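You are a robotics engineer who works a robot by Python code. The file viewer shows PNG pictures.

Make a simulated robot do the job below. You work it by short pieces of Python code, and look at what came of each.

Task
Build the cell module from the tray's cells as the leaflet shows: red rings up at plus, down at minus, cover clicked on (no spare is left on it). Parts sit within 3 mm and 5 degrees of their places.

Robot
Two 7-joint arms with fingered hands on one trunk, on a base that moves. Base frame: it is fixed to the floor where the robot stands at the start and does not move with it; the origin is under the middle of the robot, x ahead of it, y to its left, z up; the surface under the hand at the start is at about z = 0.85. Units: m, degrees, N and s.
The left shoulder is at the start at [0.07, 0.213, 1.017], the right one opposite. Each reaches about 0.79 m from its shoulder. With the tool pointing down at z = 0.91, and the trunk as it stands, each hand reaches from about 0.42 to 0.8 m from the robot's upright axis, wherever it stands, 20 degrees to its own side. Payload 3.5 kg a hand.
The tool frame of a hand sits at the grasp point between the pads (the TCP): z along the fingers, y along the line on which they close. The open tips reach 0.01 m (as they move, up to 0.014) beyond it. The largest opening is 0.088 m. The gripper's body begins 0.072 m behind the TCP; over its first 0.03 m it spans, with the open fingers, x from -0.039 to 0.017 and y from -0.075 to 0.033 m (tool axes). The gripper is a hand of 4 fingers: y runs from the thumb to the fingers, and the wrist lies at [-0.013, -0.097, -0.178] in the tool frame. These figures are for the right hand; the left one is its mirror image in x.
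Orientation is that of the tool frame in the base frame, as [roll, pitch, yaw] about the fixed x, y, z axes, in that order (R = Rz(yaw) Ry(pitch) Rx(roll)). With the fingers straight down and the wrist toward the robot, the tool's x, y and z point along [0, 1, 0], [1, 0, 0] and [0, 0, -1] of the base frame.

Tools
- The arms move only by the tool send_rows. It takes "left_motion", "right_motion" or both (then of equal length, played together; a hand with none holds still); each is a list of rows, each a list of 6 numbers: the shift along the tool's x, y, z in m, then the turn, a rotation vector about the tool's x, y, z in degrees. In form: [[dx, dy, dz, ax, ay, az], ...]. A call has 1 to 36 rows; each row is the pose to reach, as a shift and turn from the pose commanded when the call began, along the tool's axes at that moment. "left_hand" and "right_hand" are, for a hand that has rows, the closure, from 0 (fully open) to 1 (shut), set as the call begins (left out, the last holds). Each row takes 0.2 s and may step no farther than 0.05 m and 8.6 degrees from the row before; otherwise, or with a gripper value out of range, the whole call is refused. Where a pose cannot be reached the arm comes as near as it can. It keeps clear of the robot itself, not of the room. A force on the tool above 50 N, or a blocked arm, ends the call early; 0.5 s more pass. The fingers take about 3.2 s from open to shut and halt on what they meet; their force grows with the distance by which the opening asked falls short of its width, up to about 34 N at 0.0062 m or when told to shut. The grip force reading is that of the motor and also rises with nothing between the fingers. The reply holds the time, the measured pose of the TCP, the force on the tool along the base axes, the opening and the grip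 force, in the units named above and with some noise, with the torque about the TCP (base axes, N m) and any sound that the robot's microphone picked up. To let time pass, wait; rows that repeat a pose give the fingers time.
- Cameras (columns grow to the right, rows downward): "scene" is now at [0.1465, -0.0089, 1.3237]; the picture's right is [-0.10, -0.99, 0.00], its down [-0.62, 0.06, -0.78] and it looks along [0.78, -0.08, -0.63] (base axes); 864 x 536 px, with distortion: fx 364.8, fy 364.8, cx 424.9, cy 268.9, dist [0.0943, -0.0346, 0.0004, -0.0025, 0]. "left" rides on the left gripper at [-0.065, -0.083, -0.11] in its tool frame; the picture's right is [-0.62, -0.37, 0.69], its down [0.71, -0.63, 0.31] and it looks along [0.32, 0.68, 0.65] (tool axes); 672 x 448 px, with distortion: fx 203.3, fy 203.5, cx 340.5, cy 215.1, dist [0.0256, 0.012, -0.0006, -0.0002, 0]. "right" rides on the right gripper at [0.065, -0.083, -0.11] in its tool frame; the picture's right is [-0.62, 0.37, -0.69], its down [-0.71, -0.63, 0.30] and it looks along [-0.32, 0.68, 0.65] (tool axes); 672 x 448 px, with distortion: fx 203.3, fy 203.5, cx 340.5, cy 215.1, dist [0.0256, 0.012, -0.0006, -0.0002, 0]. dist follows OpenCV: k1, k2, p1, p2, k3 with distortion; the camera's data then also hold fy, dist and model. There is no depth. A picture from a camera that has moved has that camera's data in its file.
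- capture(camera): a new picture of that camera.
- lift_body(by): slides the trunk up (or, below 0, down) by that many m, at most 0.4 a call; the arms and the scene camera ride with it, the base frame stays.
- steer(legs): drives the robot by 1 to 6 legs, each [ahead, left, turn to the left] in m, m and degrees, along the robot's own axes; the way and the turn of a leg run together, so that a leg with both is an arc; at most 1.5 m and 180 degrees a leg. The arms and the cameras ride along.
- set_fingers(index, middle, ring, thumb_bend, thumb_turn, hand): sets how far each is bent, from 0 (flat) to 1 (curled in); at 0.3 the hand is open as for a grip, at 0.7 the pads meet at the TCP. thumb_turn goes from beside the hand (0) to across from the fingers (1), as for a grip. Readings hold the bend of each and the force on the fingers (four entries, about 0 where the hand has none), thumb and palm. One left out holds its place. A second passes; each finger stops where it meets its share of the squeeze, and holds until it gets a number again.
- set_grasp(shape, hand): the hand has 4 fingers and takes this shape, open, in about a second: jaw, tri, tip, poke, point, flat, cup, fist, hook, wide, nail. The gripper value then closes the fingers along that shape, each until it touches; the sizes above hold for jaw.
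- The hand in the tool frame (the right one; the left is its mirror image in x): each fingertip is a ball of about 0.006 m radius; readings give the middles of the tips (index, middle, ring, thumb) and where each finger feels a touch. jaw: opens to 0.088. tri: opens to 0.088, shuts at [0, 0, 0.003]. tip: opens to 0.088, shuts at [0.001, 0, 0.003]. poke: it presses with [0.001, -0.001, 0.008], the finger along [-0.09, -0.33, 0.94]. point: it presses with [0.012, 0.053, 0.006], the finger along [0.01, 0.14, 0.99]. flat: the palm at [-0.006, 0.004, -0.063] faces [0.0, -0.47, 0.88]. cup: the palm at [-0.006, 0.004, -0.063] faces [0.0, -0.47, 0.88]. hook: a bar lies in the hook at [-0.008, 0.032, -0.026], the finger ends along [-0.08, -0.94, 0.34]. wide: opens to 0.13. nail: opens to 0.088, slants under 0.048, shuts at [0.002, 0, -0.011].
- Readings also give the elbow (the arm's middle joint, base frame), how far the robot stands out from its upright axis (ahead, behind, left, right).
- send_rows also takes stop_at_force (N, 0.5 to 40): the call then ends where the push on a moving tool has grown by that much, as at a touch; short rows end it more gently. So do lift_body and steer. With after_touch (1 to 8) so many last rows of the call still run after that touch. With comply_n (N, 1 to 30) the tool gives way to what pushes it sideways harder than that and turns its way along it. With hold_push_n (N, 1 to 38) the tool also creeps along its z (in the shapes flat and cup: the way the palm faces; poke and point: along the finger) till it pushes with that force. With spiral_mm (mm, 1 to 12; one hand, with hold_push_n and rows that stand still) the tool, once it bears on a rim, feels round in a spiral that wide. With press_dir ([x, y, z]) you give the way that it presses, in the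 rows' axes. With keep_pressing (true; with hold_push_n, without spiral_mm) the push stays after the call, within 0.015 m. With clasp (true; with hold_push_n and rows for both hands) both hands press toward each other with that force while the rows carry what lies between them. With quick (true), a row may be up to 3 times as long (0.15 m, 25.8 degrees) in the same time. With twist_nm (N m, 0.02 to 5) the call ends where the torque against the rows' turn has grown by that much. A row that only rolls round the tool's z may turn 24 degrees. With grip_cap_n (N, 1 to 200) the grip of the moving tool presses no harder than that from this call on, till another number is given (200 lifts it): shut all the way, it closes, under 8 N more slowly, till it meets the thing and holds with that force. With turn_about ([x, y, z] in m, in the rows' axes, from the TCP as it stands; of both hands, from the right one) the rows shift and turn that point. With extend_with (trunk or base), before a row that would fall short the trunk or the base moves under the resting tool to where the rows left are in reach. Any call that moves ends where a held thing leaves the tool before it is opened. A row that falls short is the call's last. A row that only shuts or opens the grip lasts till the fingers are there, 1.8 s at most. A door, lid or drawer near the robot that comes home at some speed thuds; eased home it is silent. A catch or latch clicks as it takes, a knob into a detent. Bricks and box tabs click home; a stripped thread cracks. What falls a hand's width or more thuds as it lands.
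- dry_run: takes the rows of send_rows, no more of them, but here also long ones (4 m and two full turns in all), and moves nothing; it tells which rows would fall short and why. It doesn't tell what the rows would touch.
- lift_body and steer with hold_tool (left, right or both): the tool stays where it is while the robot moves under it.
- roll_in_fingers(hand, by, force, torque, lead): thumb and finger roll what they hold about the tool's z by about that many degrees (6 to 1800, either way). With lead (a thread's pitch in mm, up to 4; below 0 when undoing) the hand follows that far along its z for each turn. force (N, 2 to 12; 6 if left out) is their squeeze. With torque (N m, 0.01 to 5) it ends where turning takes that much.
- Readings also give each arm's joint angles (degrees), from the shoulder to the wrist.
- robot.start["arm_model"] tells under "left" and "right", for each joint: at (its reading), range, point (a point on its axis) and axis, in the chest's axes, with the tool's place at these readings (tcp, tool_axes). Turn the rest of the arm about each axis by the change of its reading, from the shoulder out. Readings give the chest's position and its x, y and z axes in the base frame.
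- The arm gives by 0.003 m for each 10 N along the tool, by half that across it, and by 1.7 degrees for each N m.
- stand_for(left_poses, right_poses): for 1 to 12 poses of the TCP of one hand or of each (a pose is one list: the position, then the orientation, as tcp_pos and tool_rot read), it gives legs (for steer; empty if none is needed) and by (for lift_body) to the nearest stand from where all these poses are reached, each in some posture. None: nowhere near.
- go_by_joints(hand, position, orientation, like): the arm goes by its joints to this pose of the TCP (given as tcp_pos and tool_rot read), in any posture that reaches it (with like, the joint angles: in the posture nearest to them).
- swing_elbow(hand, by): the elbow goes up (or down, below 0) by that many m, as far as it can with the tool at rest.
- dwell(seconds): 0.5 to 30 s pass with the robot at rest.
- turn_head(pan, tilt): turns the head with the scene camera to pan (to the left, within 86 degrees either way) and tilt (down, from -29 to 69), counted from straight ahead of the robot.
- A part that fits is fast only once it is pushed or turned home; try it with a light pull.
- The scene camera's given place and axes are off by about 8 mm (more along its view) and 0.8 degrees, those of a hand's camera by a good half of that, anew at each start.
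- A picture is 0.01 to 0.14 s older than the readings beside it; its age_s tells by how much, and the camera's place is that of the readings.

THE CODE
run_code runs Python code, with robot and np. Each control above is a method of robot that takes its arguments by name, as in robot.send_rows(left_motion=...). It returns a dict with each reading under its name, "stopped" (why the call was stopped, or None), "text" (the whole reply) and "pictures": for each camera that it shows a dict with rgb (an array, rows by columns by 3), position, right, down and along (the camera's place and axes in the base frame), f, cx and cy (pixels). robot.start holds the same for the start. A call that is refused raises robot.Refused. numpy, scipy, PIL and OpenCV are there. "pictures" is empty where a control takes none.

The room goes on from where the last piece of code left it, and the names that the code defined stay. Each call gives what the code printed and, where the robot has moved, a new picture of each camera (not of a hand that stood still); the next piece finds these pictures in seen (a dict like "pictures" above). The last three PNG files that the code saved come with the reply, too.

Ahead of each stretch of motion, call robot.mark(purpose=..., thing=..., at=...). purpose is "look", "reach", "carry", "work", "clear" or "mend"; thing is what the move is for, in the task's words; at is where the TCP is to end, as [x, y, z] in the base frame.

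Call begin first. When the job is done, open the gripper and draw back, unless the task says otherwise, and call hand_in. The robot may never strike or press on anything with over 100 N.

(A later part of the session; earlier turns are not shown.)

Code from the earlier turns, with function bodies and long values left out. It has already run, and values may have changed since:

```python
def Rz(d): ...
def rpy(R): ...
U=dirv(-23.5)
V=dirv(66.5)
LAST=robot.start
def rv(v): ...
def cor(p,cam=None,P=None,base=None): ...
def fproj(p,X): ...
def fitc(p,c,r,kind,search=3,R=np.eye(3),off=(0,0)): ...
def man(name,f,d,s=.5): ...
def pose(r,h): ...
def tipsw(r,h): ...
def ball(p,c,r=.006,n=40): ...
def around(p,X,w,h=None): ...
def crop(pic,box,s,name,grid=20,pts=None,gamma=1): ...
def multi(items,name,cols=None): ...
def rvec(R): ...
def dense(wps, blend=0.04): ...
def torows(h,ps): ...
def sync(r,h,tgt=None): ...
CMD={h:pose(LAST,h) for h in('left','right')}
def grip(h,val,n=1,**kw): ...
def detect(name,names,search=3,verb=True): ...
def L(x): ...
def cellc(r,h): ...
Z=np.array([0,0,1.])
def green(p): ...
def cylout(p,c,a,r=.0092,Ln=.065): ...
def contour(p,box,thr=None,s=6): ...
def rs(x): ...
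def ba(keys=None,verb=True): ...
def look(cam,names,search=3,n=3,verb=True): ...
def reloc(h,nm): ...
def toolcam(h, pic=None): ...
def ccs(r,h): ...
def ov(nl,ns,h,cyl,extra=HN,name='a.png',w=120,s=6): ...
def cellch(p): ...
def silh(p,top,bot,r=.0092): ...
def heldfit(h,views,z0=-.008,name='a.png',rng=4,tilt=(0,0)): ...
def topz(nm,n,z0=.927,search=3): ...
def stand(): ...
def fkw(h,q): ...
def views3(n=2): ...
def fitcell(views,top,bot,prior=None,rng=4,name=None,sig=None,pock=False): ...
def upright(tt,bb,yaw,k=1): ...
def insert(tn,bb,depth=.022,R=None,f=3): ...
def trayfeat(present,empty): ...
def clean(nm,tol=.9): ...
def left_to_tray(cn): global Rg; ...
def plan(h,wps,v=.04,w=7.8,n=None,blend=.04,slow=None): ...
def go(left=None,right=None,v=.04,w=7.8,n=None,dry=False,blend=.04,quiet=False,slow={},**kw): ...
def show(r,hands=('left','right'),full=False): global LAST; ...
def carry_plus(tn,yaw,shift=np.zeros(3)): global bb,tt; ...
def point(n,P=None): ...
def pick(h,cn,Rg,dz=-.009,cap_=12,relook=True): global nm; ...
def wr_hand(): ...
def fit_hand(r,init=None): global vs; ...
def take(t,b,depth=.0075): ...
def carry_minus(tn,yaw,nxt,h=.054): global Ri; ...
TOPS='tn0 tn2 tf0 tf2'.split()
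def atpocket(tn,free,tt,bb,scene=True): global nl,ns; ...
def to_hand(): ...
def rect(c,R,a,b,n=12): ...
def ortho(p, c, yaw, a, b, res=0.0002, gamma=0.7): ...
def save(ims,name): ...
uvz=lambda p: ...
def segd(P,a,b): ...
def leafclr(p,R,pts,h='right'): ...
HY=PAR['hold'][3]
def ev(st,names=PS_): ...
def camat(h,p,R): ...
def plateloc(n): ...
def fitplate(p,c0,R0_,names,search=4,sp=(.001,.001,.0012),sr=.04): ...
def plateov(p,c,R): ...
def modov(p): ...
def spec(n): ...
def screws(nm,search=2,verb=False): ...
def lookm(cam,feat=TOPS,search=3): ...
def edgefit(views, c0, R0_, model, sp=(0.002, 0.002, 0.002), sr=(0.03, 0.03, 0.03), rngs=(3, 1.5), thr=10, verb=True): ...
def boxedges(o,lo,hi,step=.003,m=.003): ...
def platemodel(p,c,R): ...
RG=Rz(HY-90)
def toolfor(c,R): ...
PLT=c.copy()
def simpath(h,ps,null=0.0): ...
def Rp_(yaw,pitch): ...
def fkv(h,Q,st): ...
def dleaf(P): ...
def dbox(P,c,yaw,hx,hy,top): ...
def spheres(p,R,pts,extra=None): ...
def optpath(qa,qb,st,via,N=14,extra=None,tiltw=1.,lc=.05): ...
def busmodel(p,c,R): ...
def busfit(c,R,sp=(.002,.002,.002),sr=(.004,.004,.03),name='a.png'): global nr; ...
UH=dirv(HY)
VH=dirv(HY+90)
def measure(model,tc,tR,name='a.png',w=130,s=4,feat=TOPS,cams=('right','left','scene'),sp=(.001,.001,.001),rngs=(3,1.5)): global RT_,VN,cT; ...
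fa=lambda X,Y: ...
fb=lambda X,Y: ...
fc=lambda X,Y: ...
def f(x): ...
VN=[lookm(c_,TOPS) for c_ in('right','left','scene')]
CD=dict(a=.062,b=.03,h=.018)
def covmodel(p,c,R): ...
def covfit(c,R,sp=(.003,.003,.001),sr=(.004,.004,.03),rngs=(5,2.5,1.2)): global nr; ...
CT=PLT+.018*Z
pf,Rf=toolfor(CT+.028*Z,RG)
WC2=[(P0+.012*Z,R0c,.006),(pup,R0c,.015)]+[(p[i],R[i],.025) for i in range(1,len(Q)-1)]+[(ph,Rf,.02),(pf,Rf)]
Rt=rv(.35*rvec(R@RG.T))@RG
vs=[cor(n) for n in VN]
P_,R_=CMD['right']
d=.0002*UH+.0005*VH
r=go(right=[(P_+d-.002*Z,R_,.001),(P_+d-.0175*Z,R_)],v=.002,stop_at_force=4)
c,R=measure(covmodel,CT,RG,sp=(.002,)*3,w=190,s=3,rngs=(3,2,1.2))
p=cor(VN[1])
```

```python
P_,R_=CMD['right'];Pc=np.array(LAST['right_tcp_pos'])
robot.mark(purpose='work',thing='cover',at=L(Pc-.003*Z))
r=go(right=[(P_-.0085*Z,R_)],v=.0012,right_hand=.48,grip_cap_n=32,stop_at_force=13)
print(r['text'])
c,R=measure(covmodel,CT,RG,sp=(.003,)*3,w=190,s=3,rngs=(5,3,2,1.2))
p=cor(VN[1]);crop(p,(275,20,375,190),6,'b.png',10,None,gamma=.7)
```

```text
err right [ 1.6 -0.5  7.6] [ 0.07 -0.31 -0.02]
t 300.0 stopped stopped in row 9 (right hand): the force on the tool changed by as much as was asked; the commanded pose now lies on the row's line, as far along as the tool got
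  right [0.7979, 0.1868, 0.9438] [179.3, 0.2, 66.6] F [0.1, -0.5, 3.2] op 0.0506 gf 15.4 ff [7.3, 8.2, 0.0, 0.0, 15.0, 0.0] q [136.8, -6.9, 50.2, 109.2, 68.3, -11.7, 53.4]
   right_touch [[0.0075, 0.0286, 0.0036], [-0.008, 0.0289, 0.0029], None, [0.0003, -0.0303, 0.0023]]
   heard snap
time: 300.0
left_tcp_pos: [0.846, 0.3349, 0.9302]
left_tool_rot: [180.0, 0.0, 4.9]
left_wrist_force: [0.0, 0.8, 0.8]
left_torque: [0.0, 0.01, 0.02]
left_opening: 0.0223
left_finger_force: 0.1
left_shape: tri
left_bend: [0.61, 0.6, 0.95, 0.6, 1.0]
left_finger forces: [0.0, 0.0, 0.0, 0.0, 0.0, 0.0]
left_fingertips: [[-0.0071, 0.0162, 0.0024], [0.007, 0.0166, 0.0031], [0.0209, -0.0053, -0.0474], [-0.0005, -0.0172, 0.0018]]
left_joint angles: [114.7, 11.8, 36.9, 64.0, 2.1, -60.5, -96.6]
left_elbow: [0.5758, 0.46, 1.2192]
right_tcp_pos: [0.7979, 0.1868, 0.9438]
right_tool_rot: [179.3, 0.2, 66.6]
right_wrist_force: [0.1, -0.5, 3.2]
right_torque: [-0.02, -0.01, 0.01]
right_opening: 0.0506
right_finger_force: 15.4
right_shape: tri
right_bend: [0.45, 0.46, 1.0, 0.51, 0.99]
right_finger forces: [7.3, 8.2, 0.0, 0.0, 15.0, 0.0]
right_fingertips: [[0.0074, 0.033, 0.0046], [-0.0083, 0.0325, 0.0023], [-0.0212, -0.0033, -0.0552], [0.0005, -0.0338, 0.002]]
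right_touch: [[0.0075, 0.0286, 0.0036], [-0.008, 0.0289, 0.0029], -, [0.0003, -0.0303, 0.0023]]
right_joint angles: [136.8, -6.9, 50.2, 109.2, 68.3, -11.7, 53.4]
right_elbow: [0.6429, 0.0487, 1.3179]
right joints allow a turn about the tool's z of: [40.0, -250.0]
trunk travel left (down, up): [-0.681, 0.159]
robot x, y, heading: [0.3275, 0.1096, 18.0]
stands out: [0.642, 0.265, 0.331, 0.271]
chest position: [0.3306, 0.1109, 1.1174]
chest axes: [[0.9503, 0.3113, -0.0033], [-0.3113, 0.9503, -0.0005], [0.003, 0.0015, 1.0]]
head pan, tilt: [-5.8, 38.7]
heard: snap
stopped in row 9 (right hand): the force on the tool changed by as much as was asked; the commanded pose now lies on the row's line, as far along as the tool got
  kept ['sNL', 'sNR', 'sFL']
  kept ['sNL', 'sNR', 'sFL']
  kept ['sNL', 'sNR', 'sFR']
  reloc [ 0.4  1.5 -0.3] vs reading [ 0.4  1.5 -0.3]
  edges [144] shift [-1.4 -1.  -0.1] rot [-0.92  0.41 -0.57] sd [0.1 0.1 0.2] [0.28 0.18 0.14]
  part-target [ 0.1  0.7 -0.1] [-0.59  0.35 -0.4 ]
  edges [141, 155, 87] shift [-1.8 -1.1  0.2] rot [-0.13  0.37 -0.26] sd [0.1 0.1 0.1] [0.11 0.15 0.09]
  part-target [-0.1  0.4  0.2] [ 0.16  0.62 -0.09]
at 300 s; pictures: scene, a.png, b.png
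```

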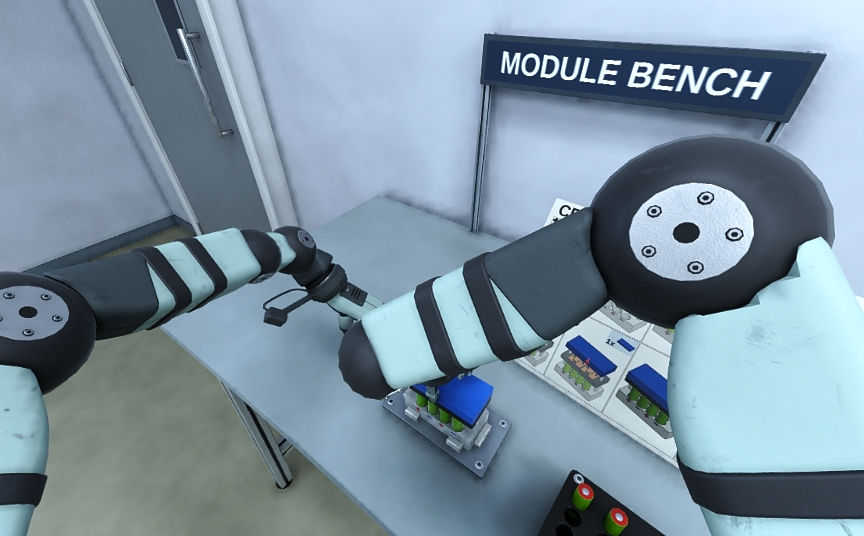

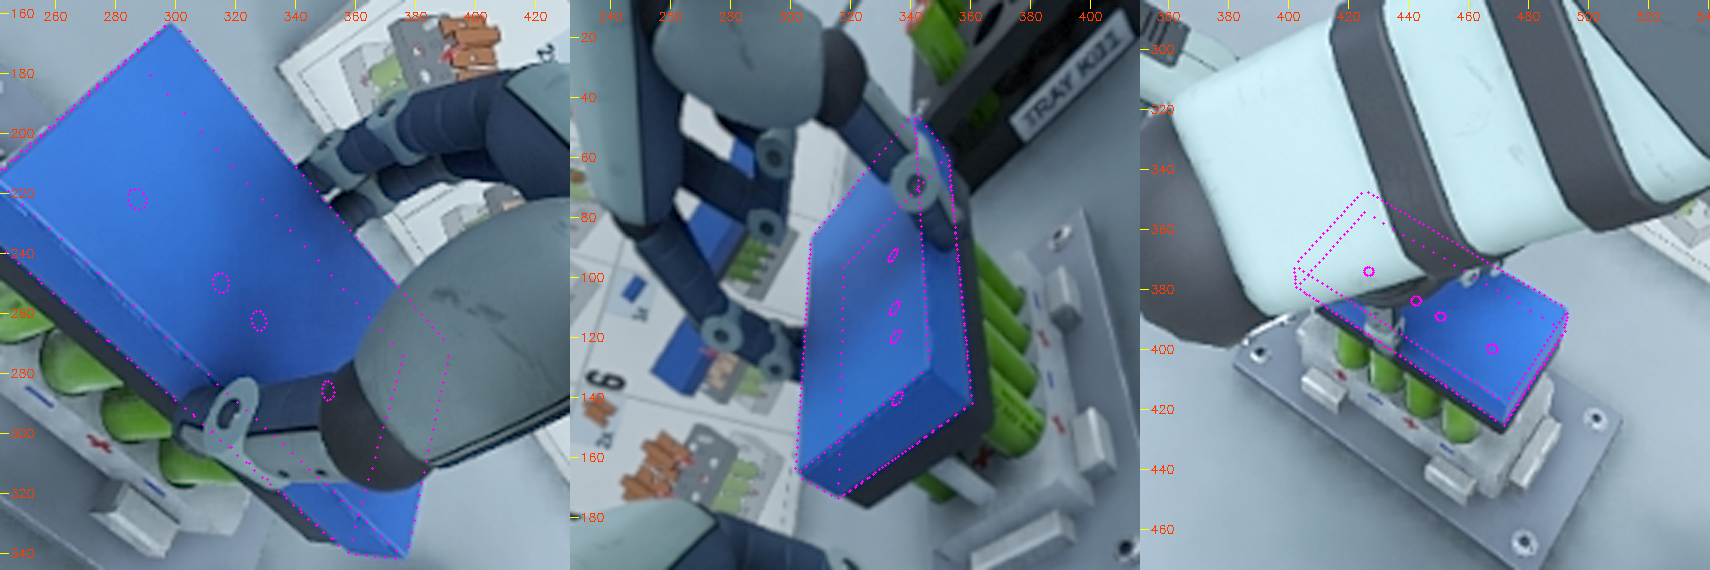

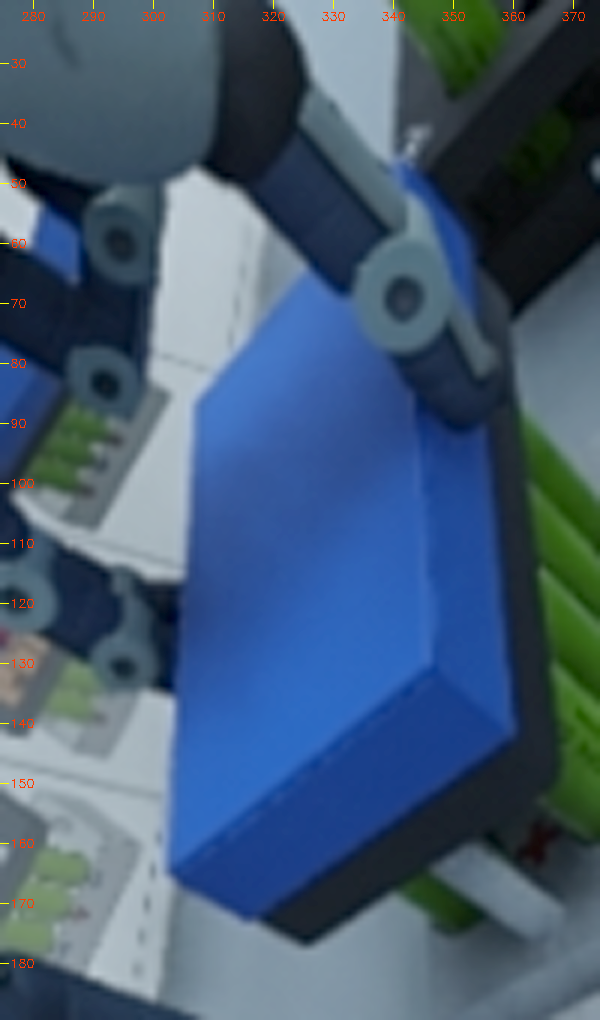

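```python
P_,R_=CMD['right'];Pc=np.array(LAST['right_tcp_pos'])
robot.mark(purpose='work',thing='cover',at=L(Pc+.0025*Z))
d=R_.T@(.0025*Z)
r=robot.send_rows(right_motion=[list(d*k)+[0,0,0] for k in(.3,.6,.85,1,1,1)],stop_at_force=8);sync(r,'right',(P_+.0025*Z,R_));show(r,('right',))
c,R=measure(covmodel,CT,RG,sp=(.003,)*3,w=190,s=3,rngs=(4,2,1.2))
```

```text
err right [-1.9 -1.8 -2.1] [-0.08  0.68 -0.07]
t 301.7 stopped None
  right [0.7964, 0.1865, 0.9439] [179.9, 0.5, 66.6] F [1.2, -1.4, -1.2] op 0.0492 gf 23.5 ff [13.3, 12.4, 0.1, 0.0, 24.2, 0.1] q [136.9, -6.9, 50.3, 109.0, 68.3, -12.3, 53.1]
   left_mean force [-0.06, 0.1, 0.33]
   right_mean force [1.7, -1.13, -1.33]
   right_touch [[0.0076, 0.0307, 0.0034], [-0.0068, 0.0301, 0.0035], None, [0.0006, -0.0293, 0.0015]]
  kept ['sNL', 'sNR', 'sFL']
  kept ['sNL', 'sNR', 'sFL']
  kept ['sNL', 'sNR', 'sFR']
  reloc [-0.1  0.9  0.1] vs reading [-0.1  0.9  0.1]
  edges [141] shift [ 1.7  1.3 -1. ] rot [-0.72 -0.75 -0.37] sd [0.1 0.1 0.2] [0.28 0.19 0.14]
  part-target [-0.5  0.6 -0.3] [-0.54  0.25 -0.45]
  edges [140, 155, 79] shift [ 1.4  1.2 -0.5] rot [ 0.05 -0.73 -0.05] sd [0.1 0.1 0.1] [0.1  0.15 0.09]
  part-target [-0.8  0.5  0.1] [ 0.16  0.58 -0.12]
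at 302 s; pictures: scene, a.png
```

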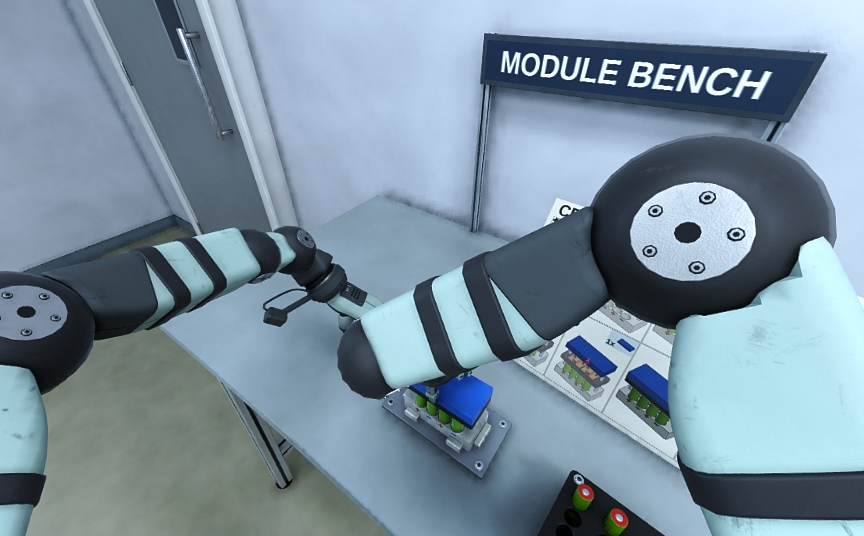

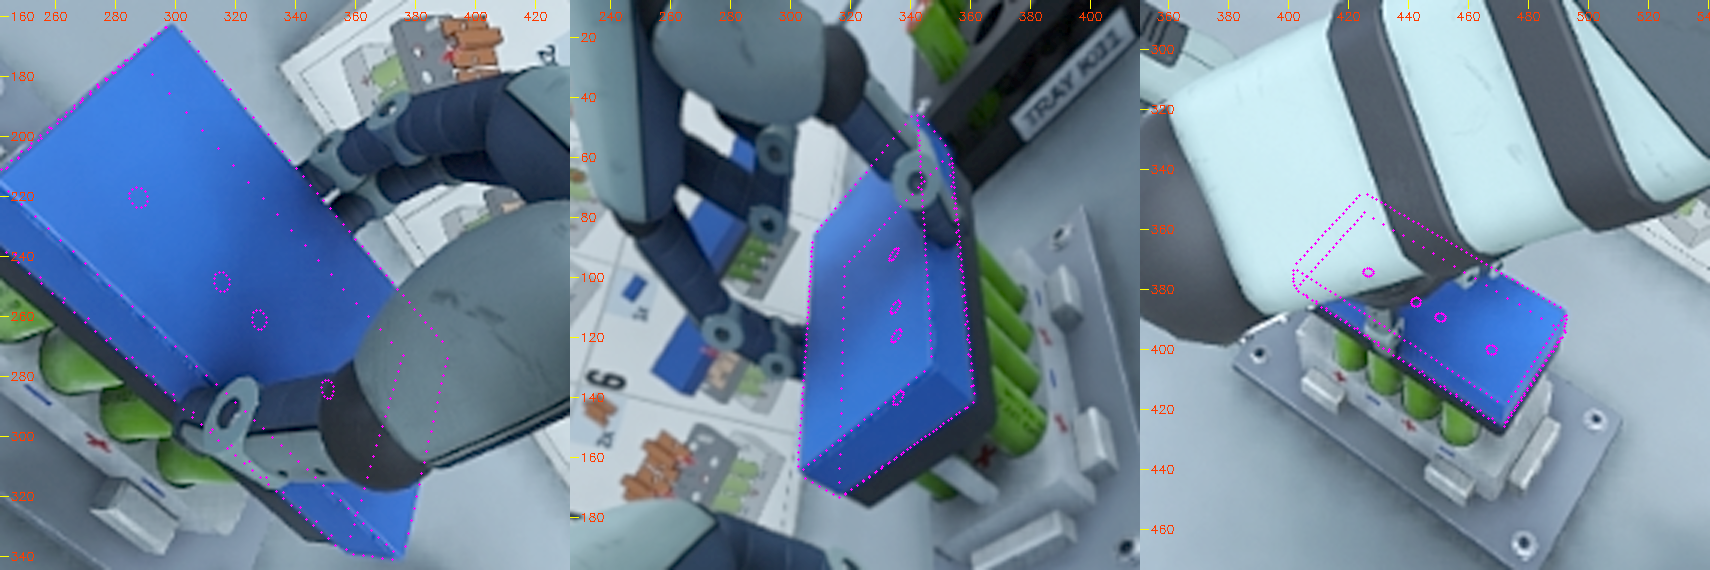

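```python
P_,R_=CMD['right'];dd=.001*Z+.0003*UH;d=R_.T@dd
r=robot.send_rows(right_motion=[list(d*k)+[0,0,0] for k in(.6,1,1,1)],stop_at_force=4);sync(r,'right',(P_+dd,R_));show(r,('right',))
c,R=measure(covmodel,CT,RG,sp=(.003,)*3,w=190,s=3,rngs=(4,2,1.2))
```

```text
err right [ 0.  -0.6 -0.7] [-0.01 -0.01 -0.09]
t 303.0 stopped None
  right [0.7966, 0.1867, 0.9443] [179.9, 0.5, 66.6] F [-0.5, -0.5, -4.1] op 0.0492 gf 20.2 ff [9.8, 10.6, 0.0, 0.1, 20.8, 0.0] q [137.0, -6.9, 50.3, 109.0, 68.2, -12.3, 53.0]
   left_mean force [-0.08, -0.33, -0.36]
   right_mean force [-0.22, 0.14, -3.67]
   right_touch [[0.0059, 0.0299, 0.0028], [-0.0075, 0.0296, 0.0031], None, [0.0002, -0.0305, 0.0026]]
  kept ['sNL', 'sNR', 'sFL']
  kept ['sNL', 'sNR', 'sFL']
  kept ['sNL', 'sNR', 'sFR']
  reloc [-0.   0.7 -0.2] vs reading [-0.1  1.   0.1]
  edges [139] shift [ 0.  -0.1 -0.8] rot [-0.76  0.09 -0.37] sd [0.1 0.1 0.2] [0.28 0.19 0.14]
  part-target [-0.6  0.7 -0.3] [-0.57  0.36 -0.51]
  edges [142, 162, 80] shift [-0.4 -0.2 -0.4] rot [ 0.   -0.03 -0.04] sd [0.1 0.1 0.1] [0.1  0.15 0.09]
  part-target [-0.9  0.5  0.1] [ 0.17  0.55 -0.18]
at 303 s; pictures: scene, a.png
```

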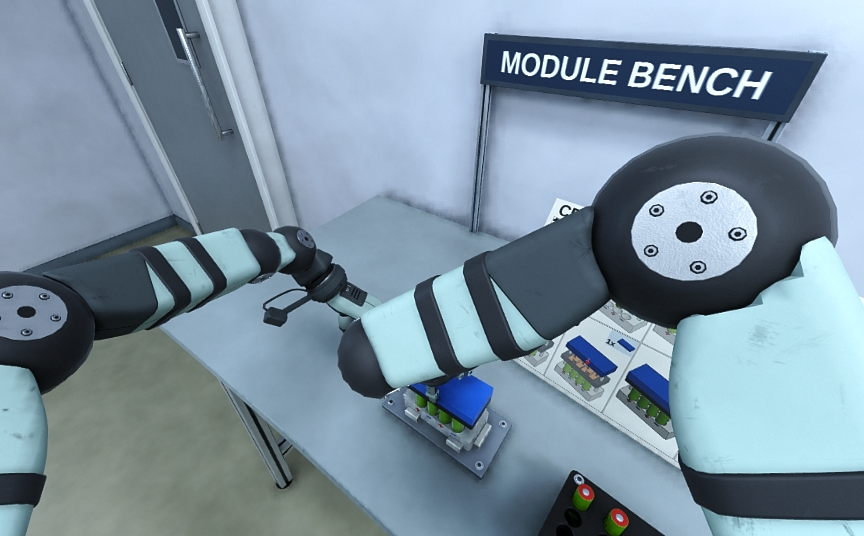

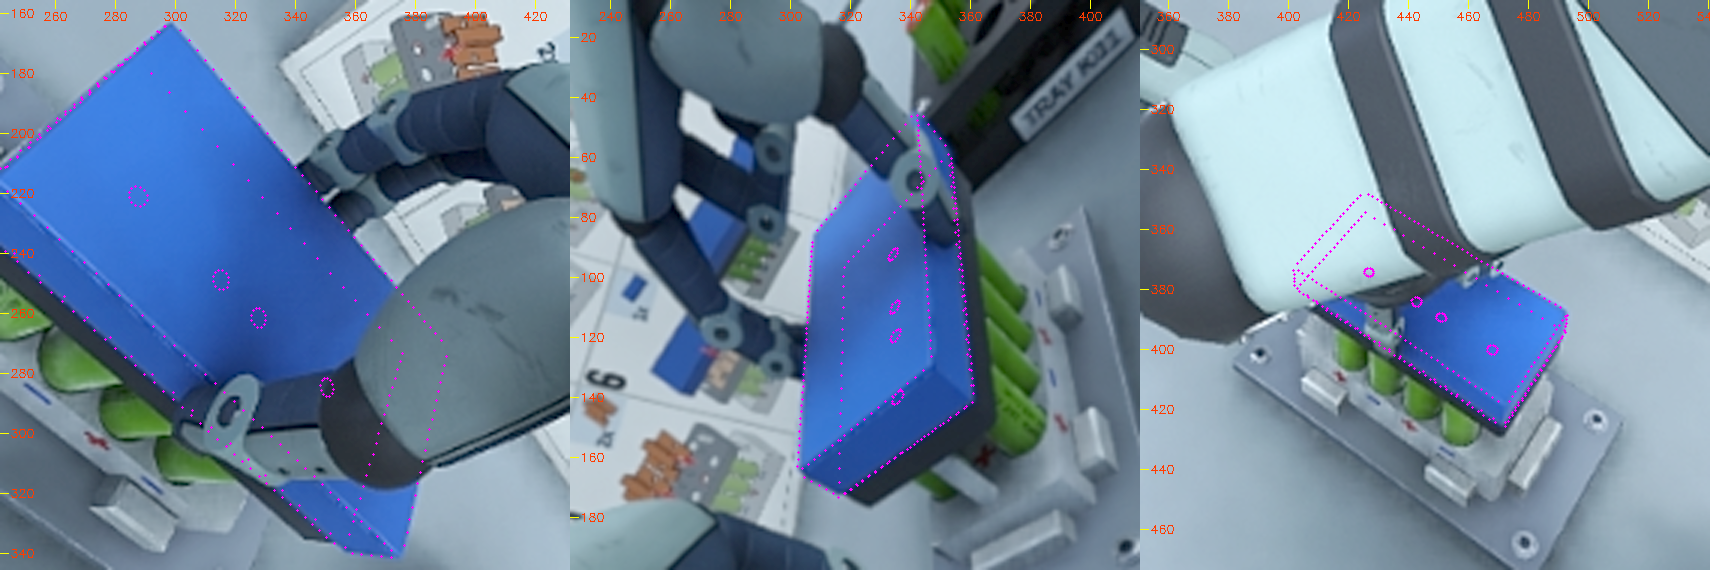

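```python
P_,R_=CMD['right'];pe=.735*U+.33*V+1.07*Z;Re=Rz(38)@R_;Re=rv(np.radians(-10)*Re[:,1]*-1)@Re
robot.mark(purpose='clear',thing='cover',at=L(pe))
r=go(right=[(P_-.0013*Z,R_)],n=2,right_hand=.15);print(r['right_fingertips'])
P_,R_=CMD['right'];Pl,Rl=CMD['left']
WR=[(P_+.06*Z,R_,.03),(pe,Re)];WL=[(Pl+.05*V+.03*Z,Rl,.03),(Pl+.11*V+.11*Z-.03*U,Rl)]
print(rpy(Re));go(left=WL,right=WR,dry=True,v=.025);o=simpath('right',plan('right',WR,.025))
```

```text
err right [-1.  -0.5  1.6] [ 0.12  0.04 -0.08]
t 304.7 stopped None
  right [0.7955, 0.1872, 0.9447] [180.0, 0.4, 66.6] F [-0.1, 0.6, -0.1] op 0.0748 gf 0.1 ff [0.0, 0.0, 0.0, 0.1, 0.0, 0.1] q [136.9, -6.9, 50.2, 108.8, 68.2, -12.3, 52.9]
[[0.0084, 0.0435, 0.0041], [-0.0074, 0.0441, 0.0037], [-0.0211, -0.0054, -0.0469], [0.0009, -0.0444, 0.0013]]
[179.9199  -9.5077 104.6908]
13 rows: every row is in reach
  leaf [147. 157. 166. 166. 160. 154. 148. 143. 138. 133. 129. 128. 127.] maxerr 0.0 marg 0.0 q [170.  57.  39. 131.  60. -10. -15.] elbow [ 0.648 -0.023  1.289]
at 305 s; pictures: scene, right
```

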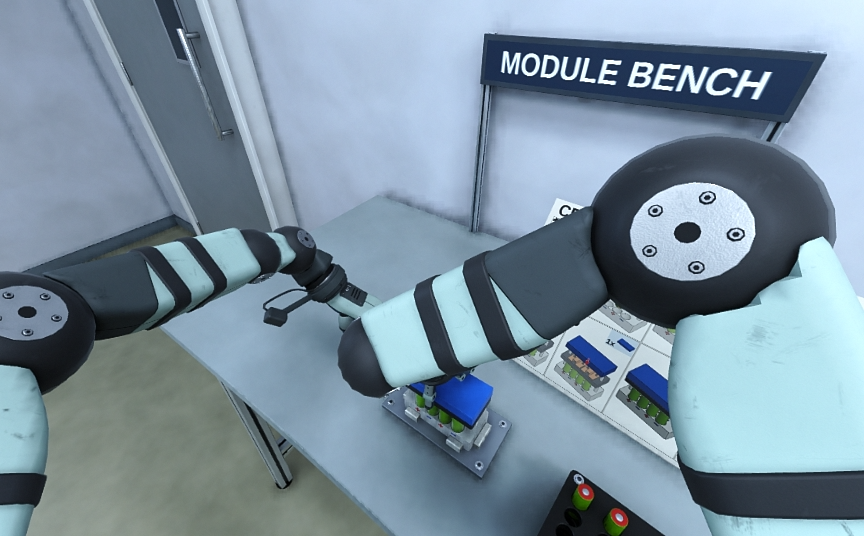

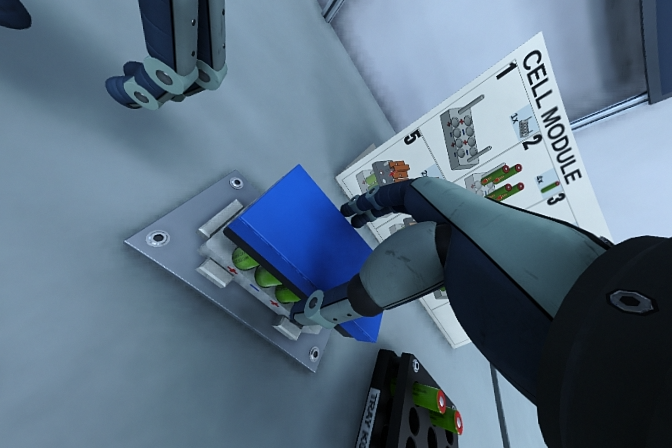

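```python
r=go(left=WL,right=WR,v=.025,left_hand=0.,right_hand=0.,grip_cap_n=200)
VN=[lookm(c_,TOPS) for c_ in('right','left','scene')];vs=[cor(n) for n in VN]
c,R=edgefit(vs,CT,RG,covmodel,rngs=(2,1.2));print('  cover-target',(Rz(HY).T@(c-CT)*1e3).round(1),np.degrees(Rz(HY).T@rvec(R@RG.T)).round(2))
multi([(p,around(p,[PLT-.02*Z],150,150),4,None,.75) for p in vs],'a.png')
```

```text
err left [-0.1  0.8  0.8] [0.09 0.11 0.1 ]
  err right [-1.4  0.4  2. ] [-0.39 -0.12 -0.29]
t 308.4 stopped None
  left [0.8631, 0.4487, 1.041] [180.0, 0.0, 4.9] F [0.0, 0.1, -0.5] op 0.0859 gf 0.0 ff [0.0, 0.0, 0.1, 0.1, 0.1, 0.1] q [111.5, 11.5, 35.3, 28.1, -0.2, -93.8, -97.1]
  right [0.8042, 0.0099, 1.072] [179.9, -9.1, 104.4] F [0.3, -0.3, 0.1] op 0.0878 gf 0.1 ff [0.1, 0.0, 0.0, 0.1, 0.0, 0.0] q [160.8, 61.4, 53.6, 131.3, 70.3, -8.8, -15.0]
  kept ['sNL', 'sNR', 'sFR']
  kept ['sNL', 'sNR', 'sFL']
  kept ['sNL', 'sNR', 'sFR']
  edges [147, 180, 173] shift [-0.5  1.  -0.4] rot [ 0.26  0.04 -0.12] sd [0.1 0.1 0.1] [0.16 0.25 0.08]
  cover-target [-0.8  0.7 -0.4] [ 0.23  0.14 -0.12]
at 308 s; pictures: scene, right, left, a.png
```

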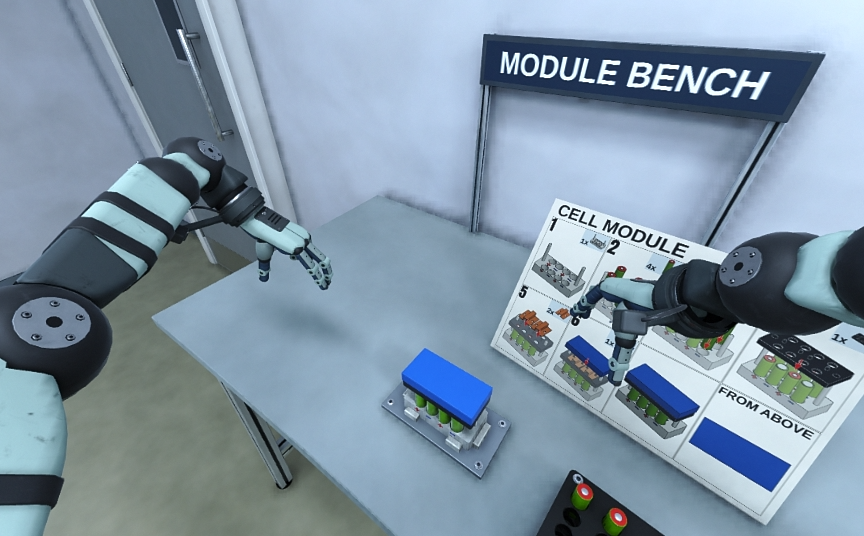

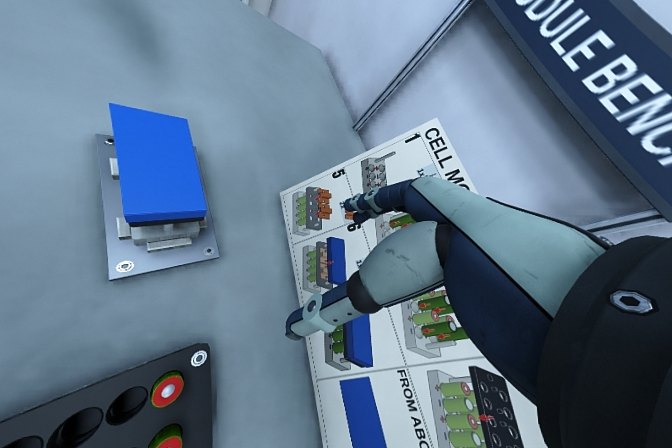

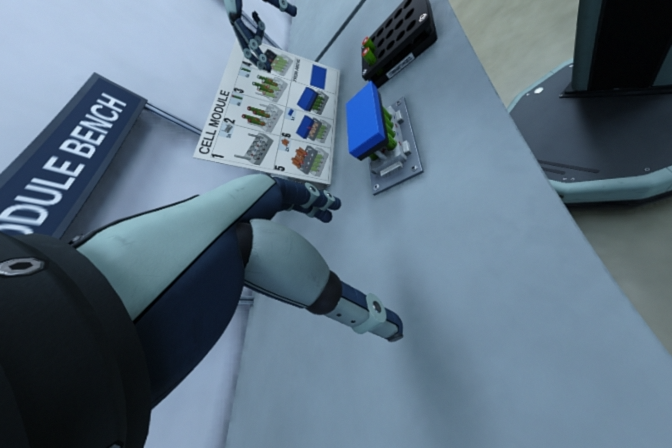

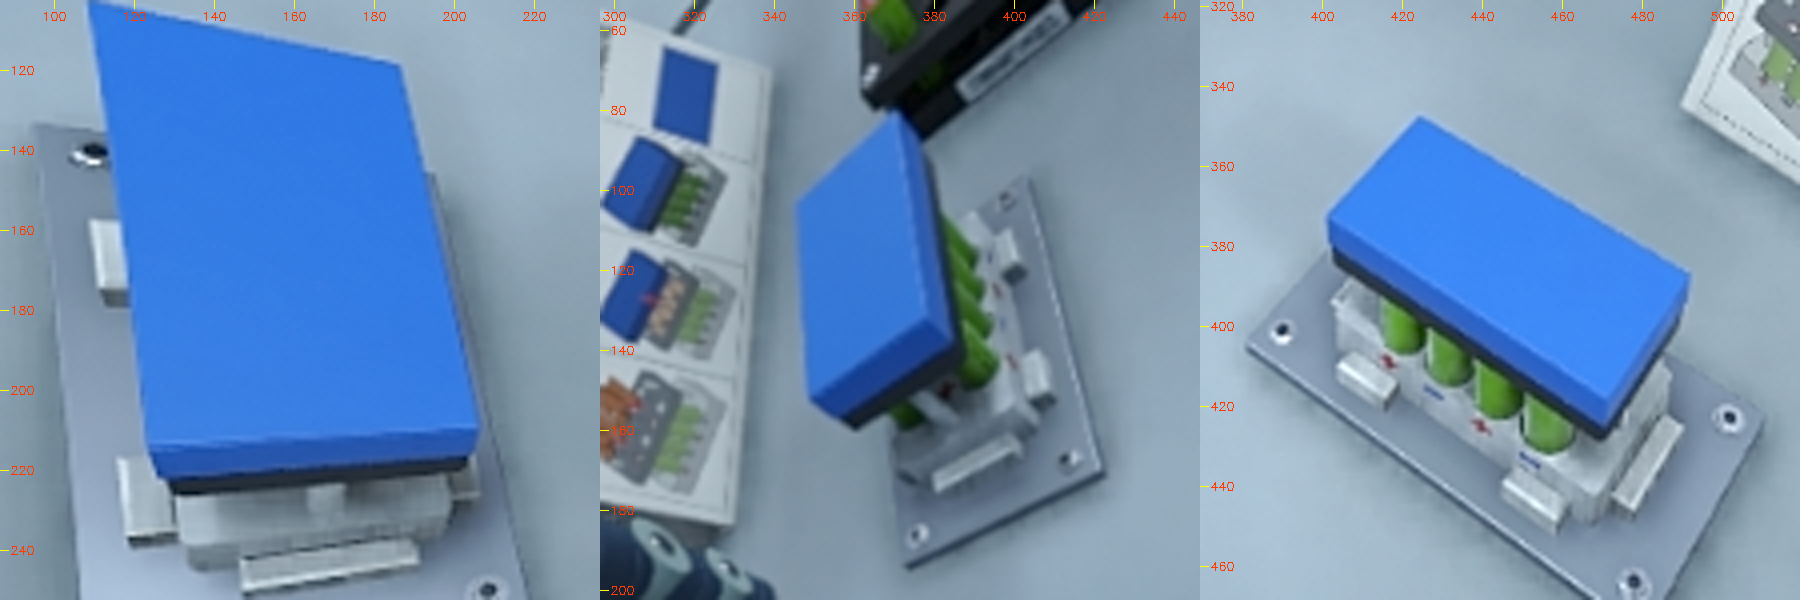

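Request:
hand_in()

```text
Handed in.
```

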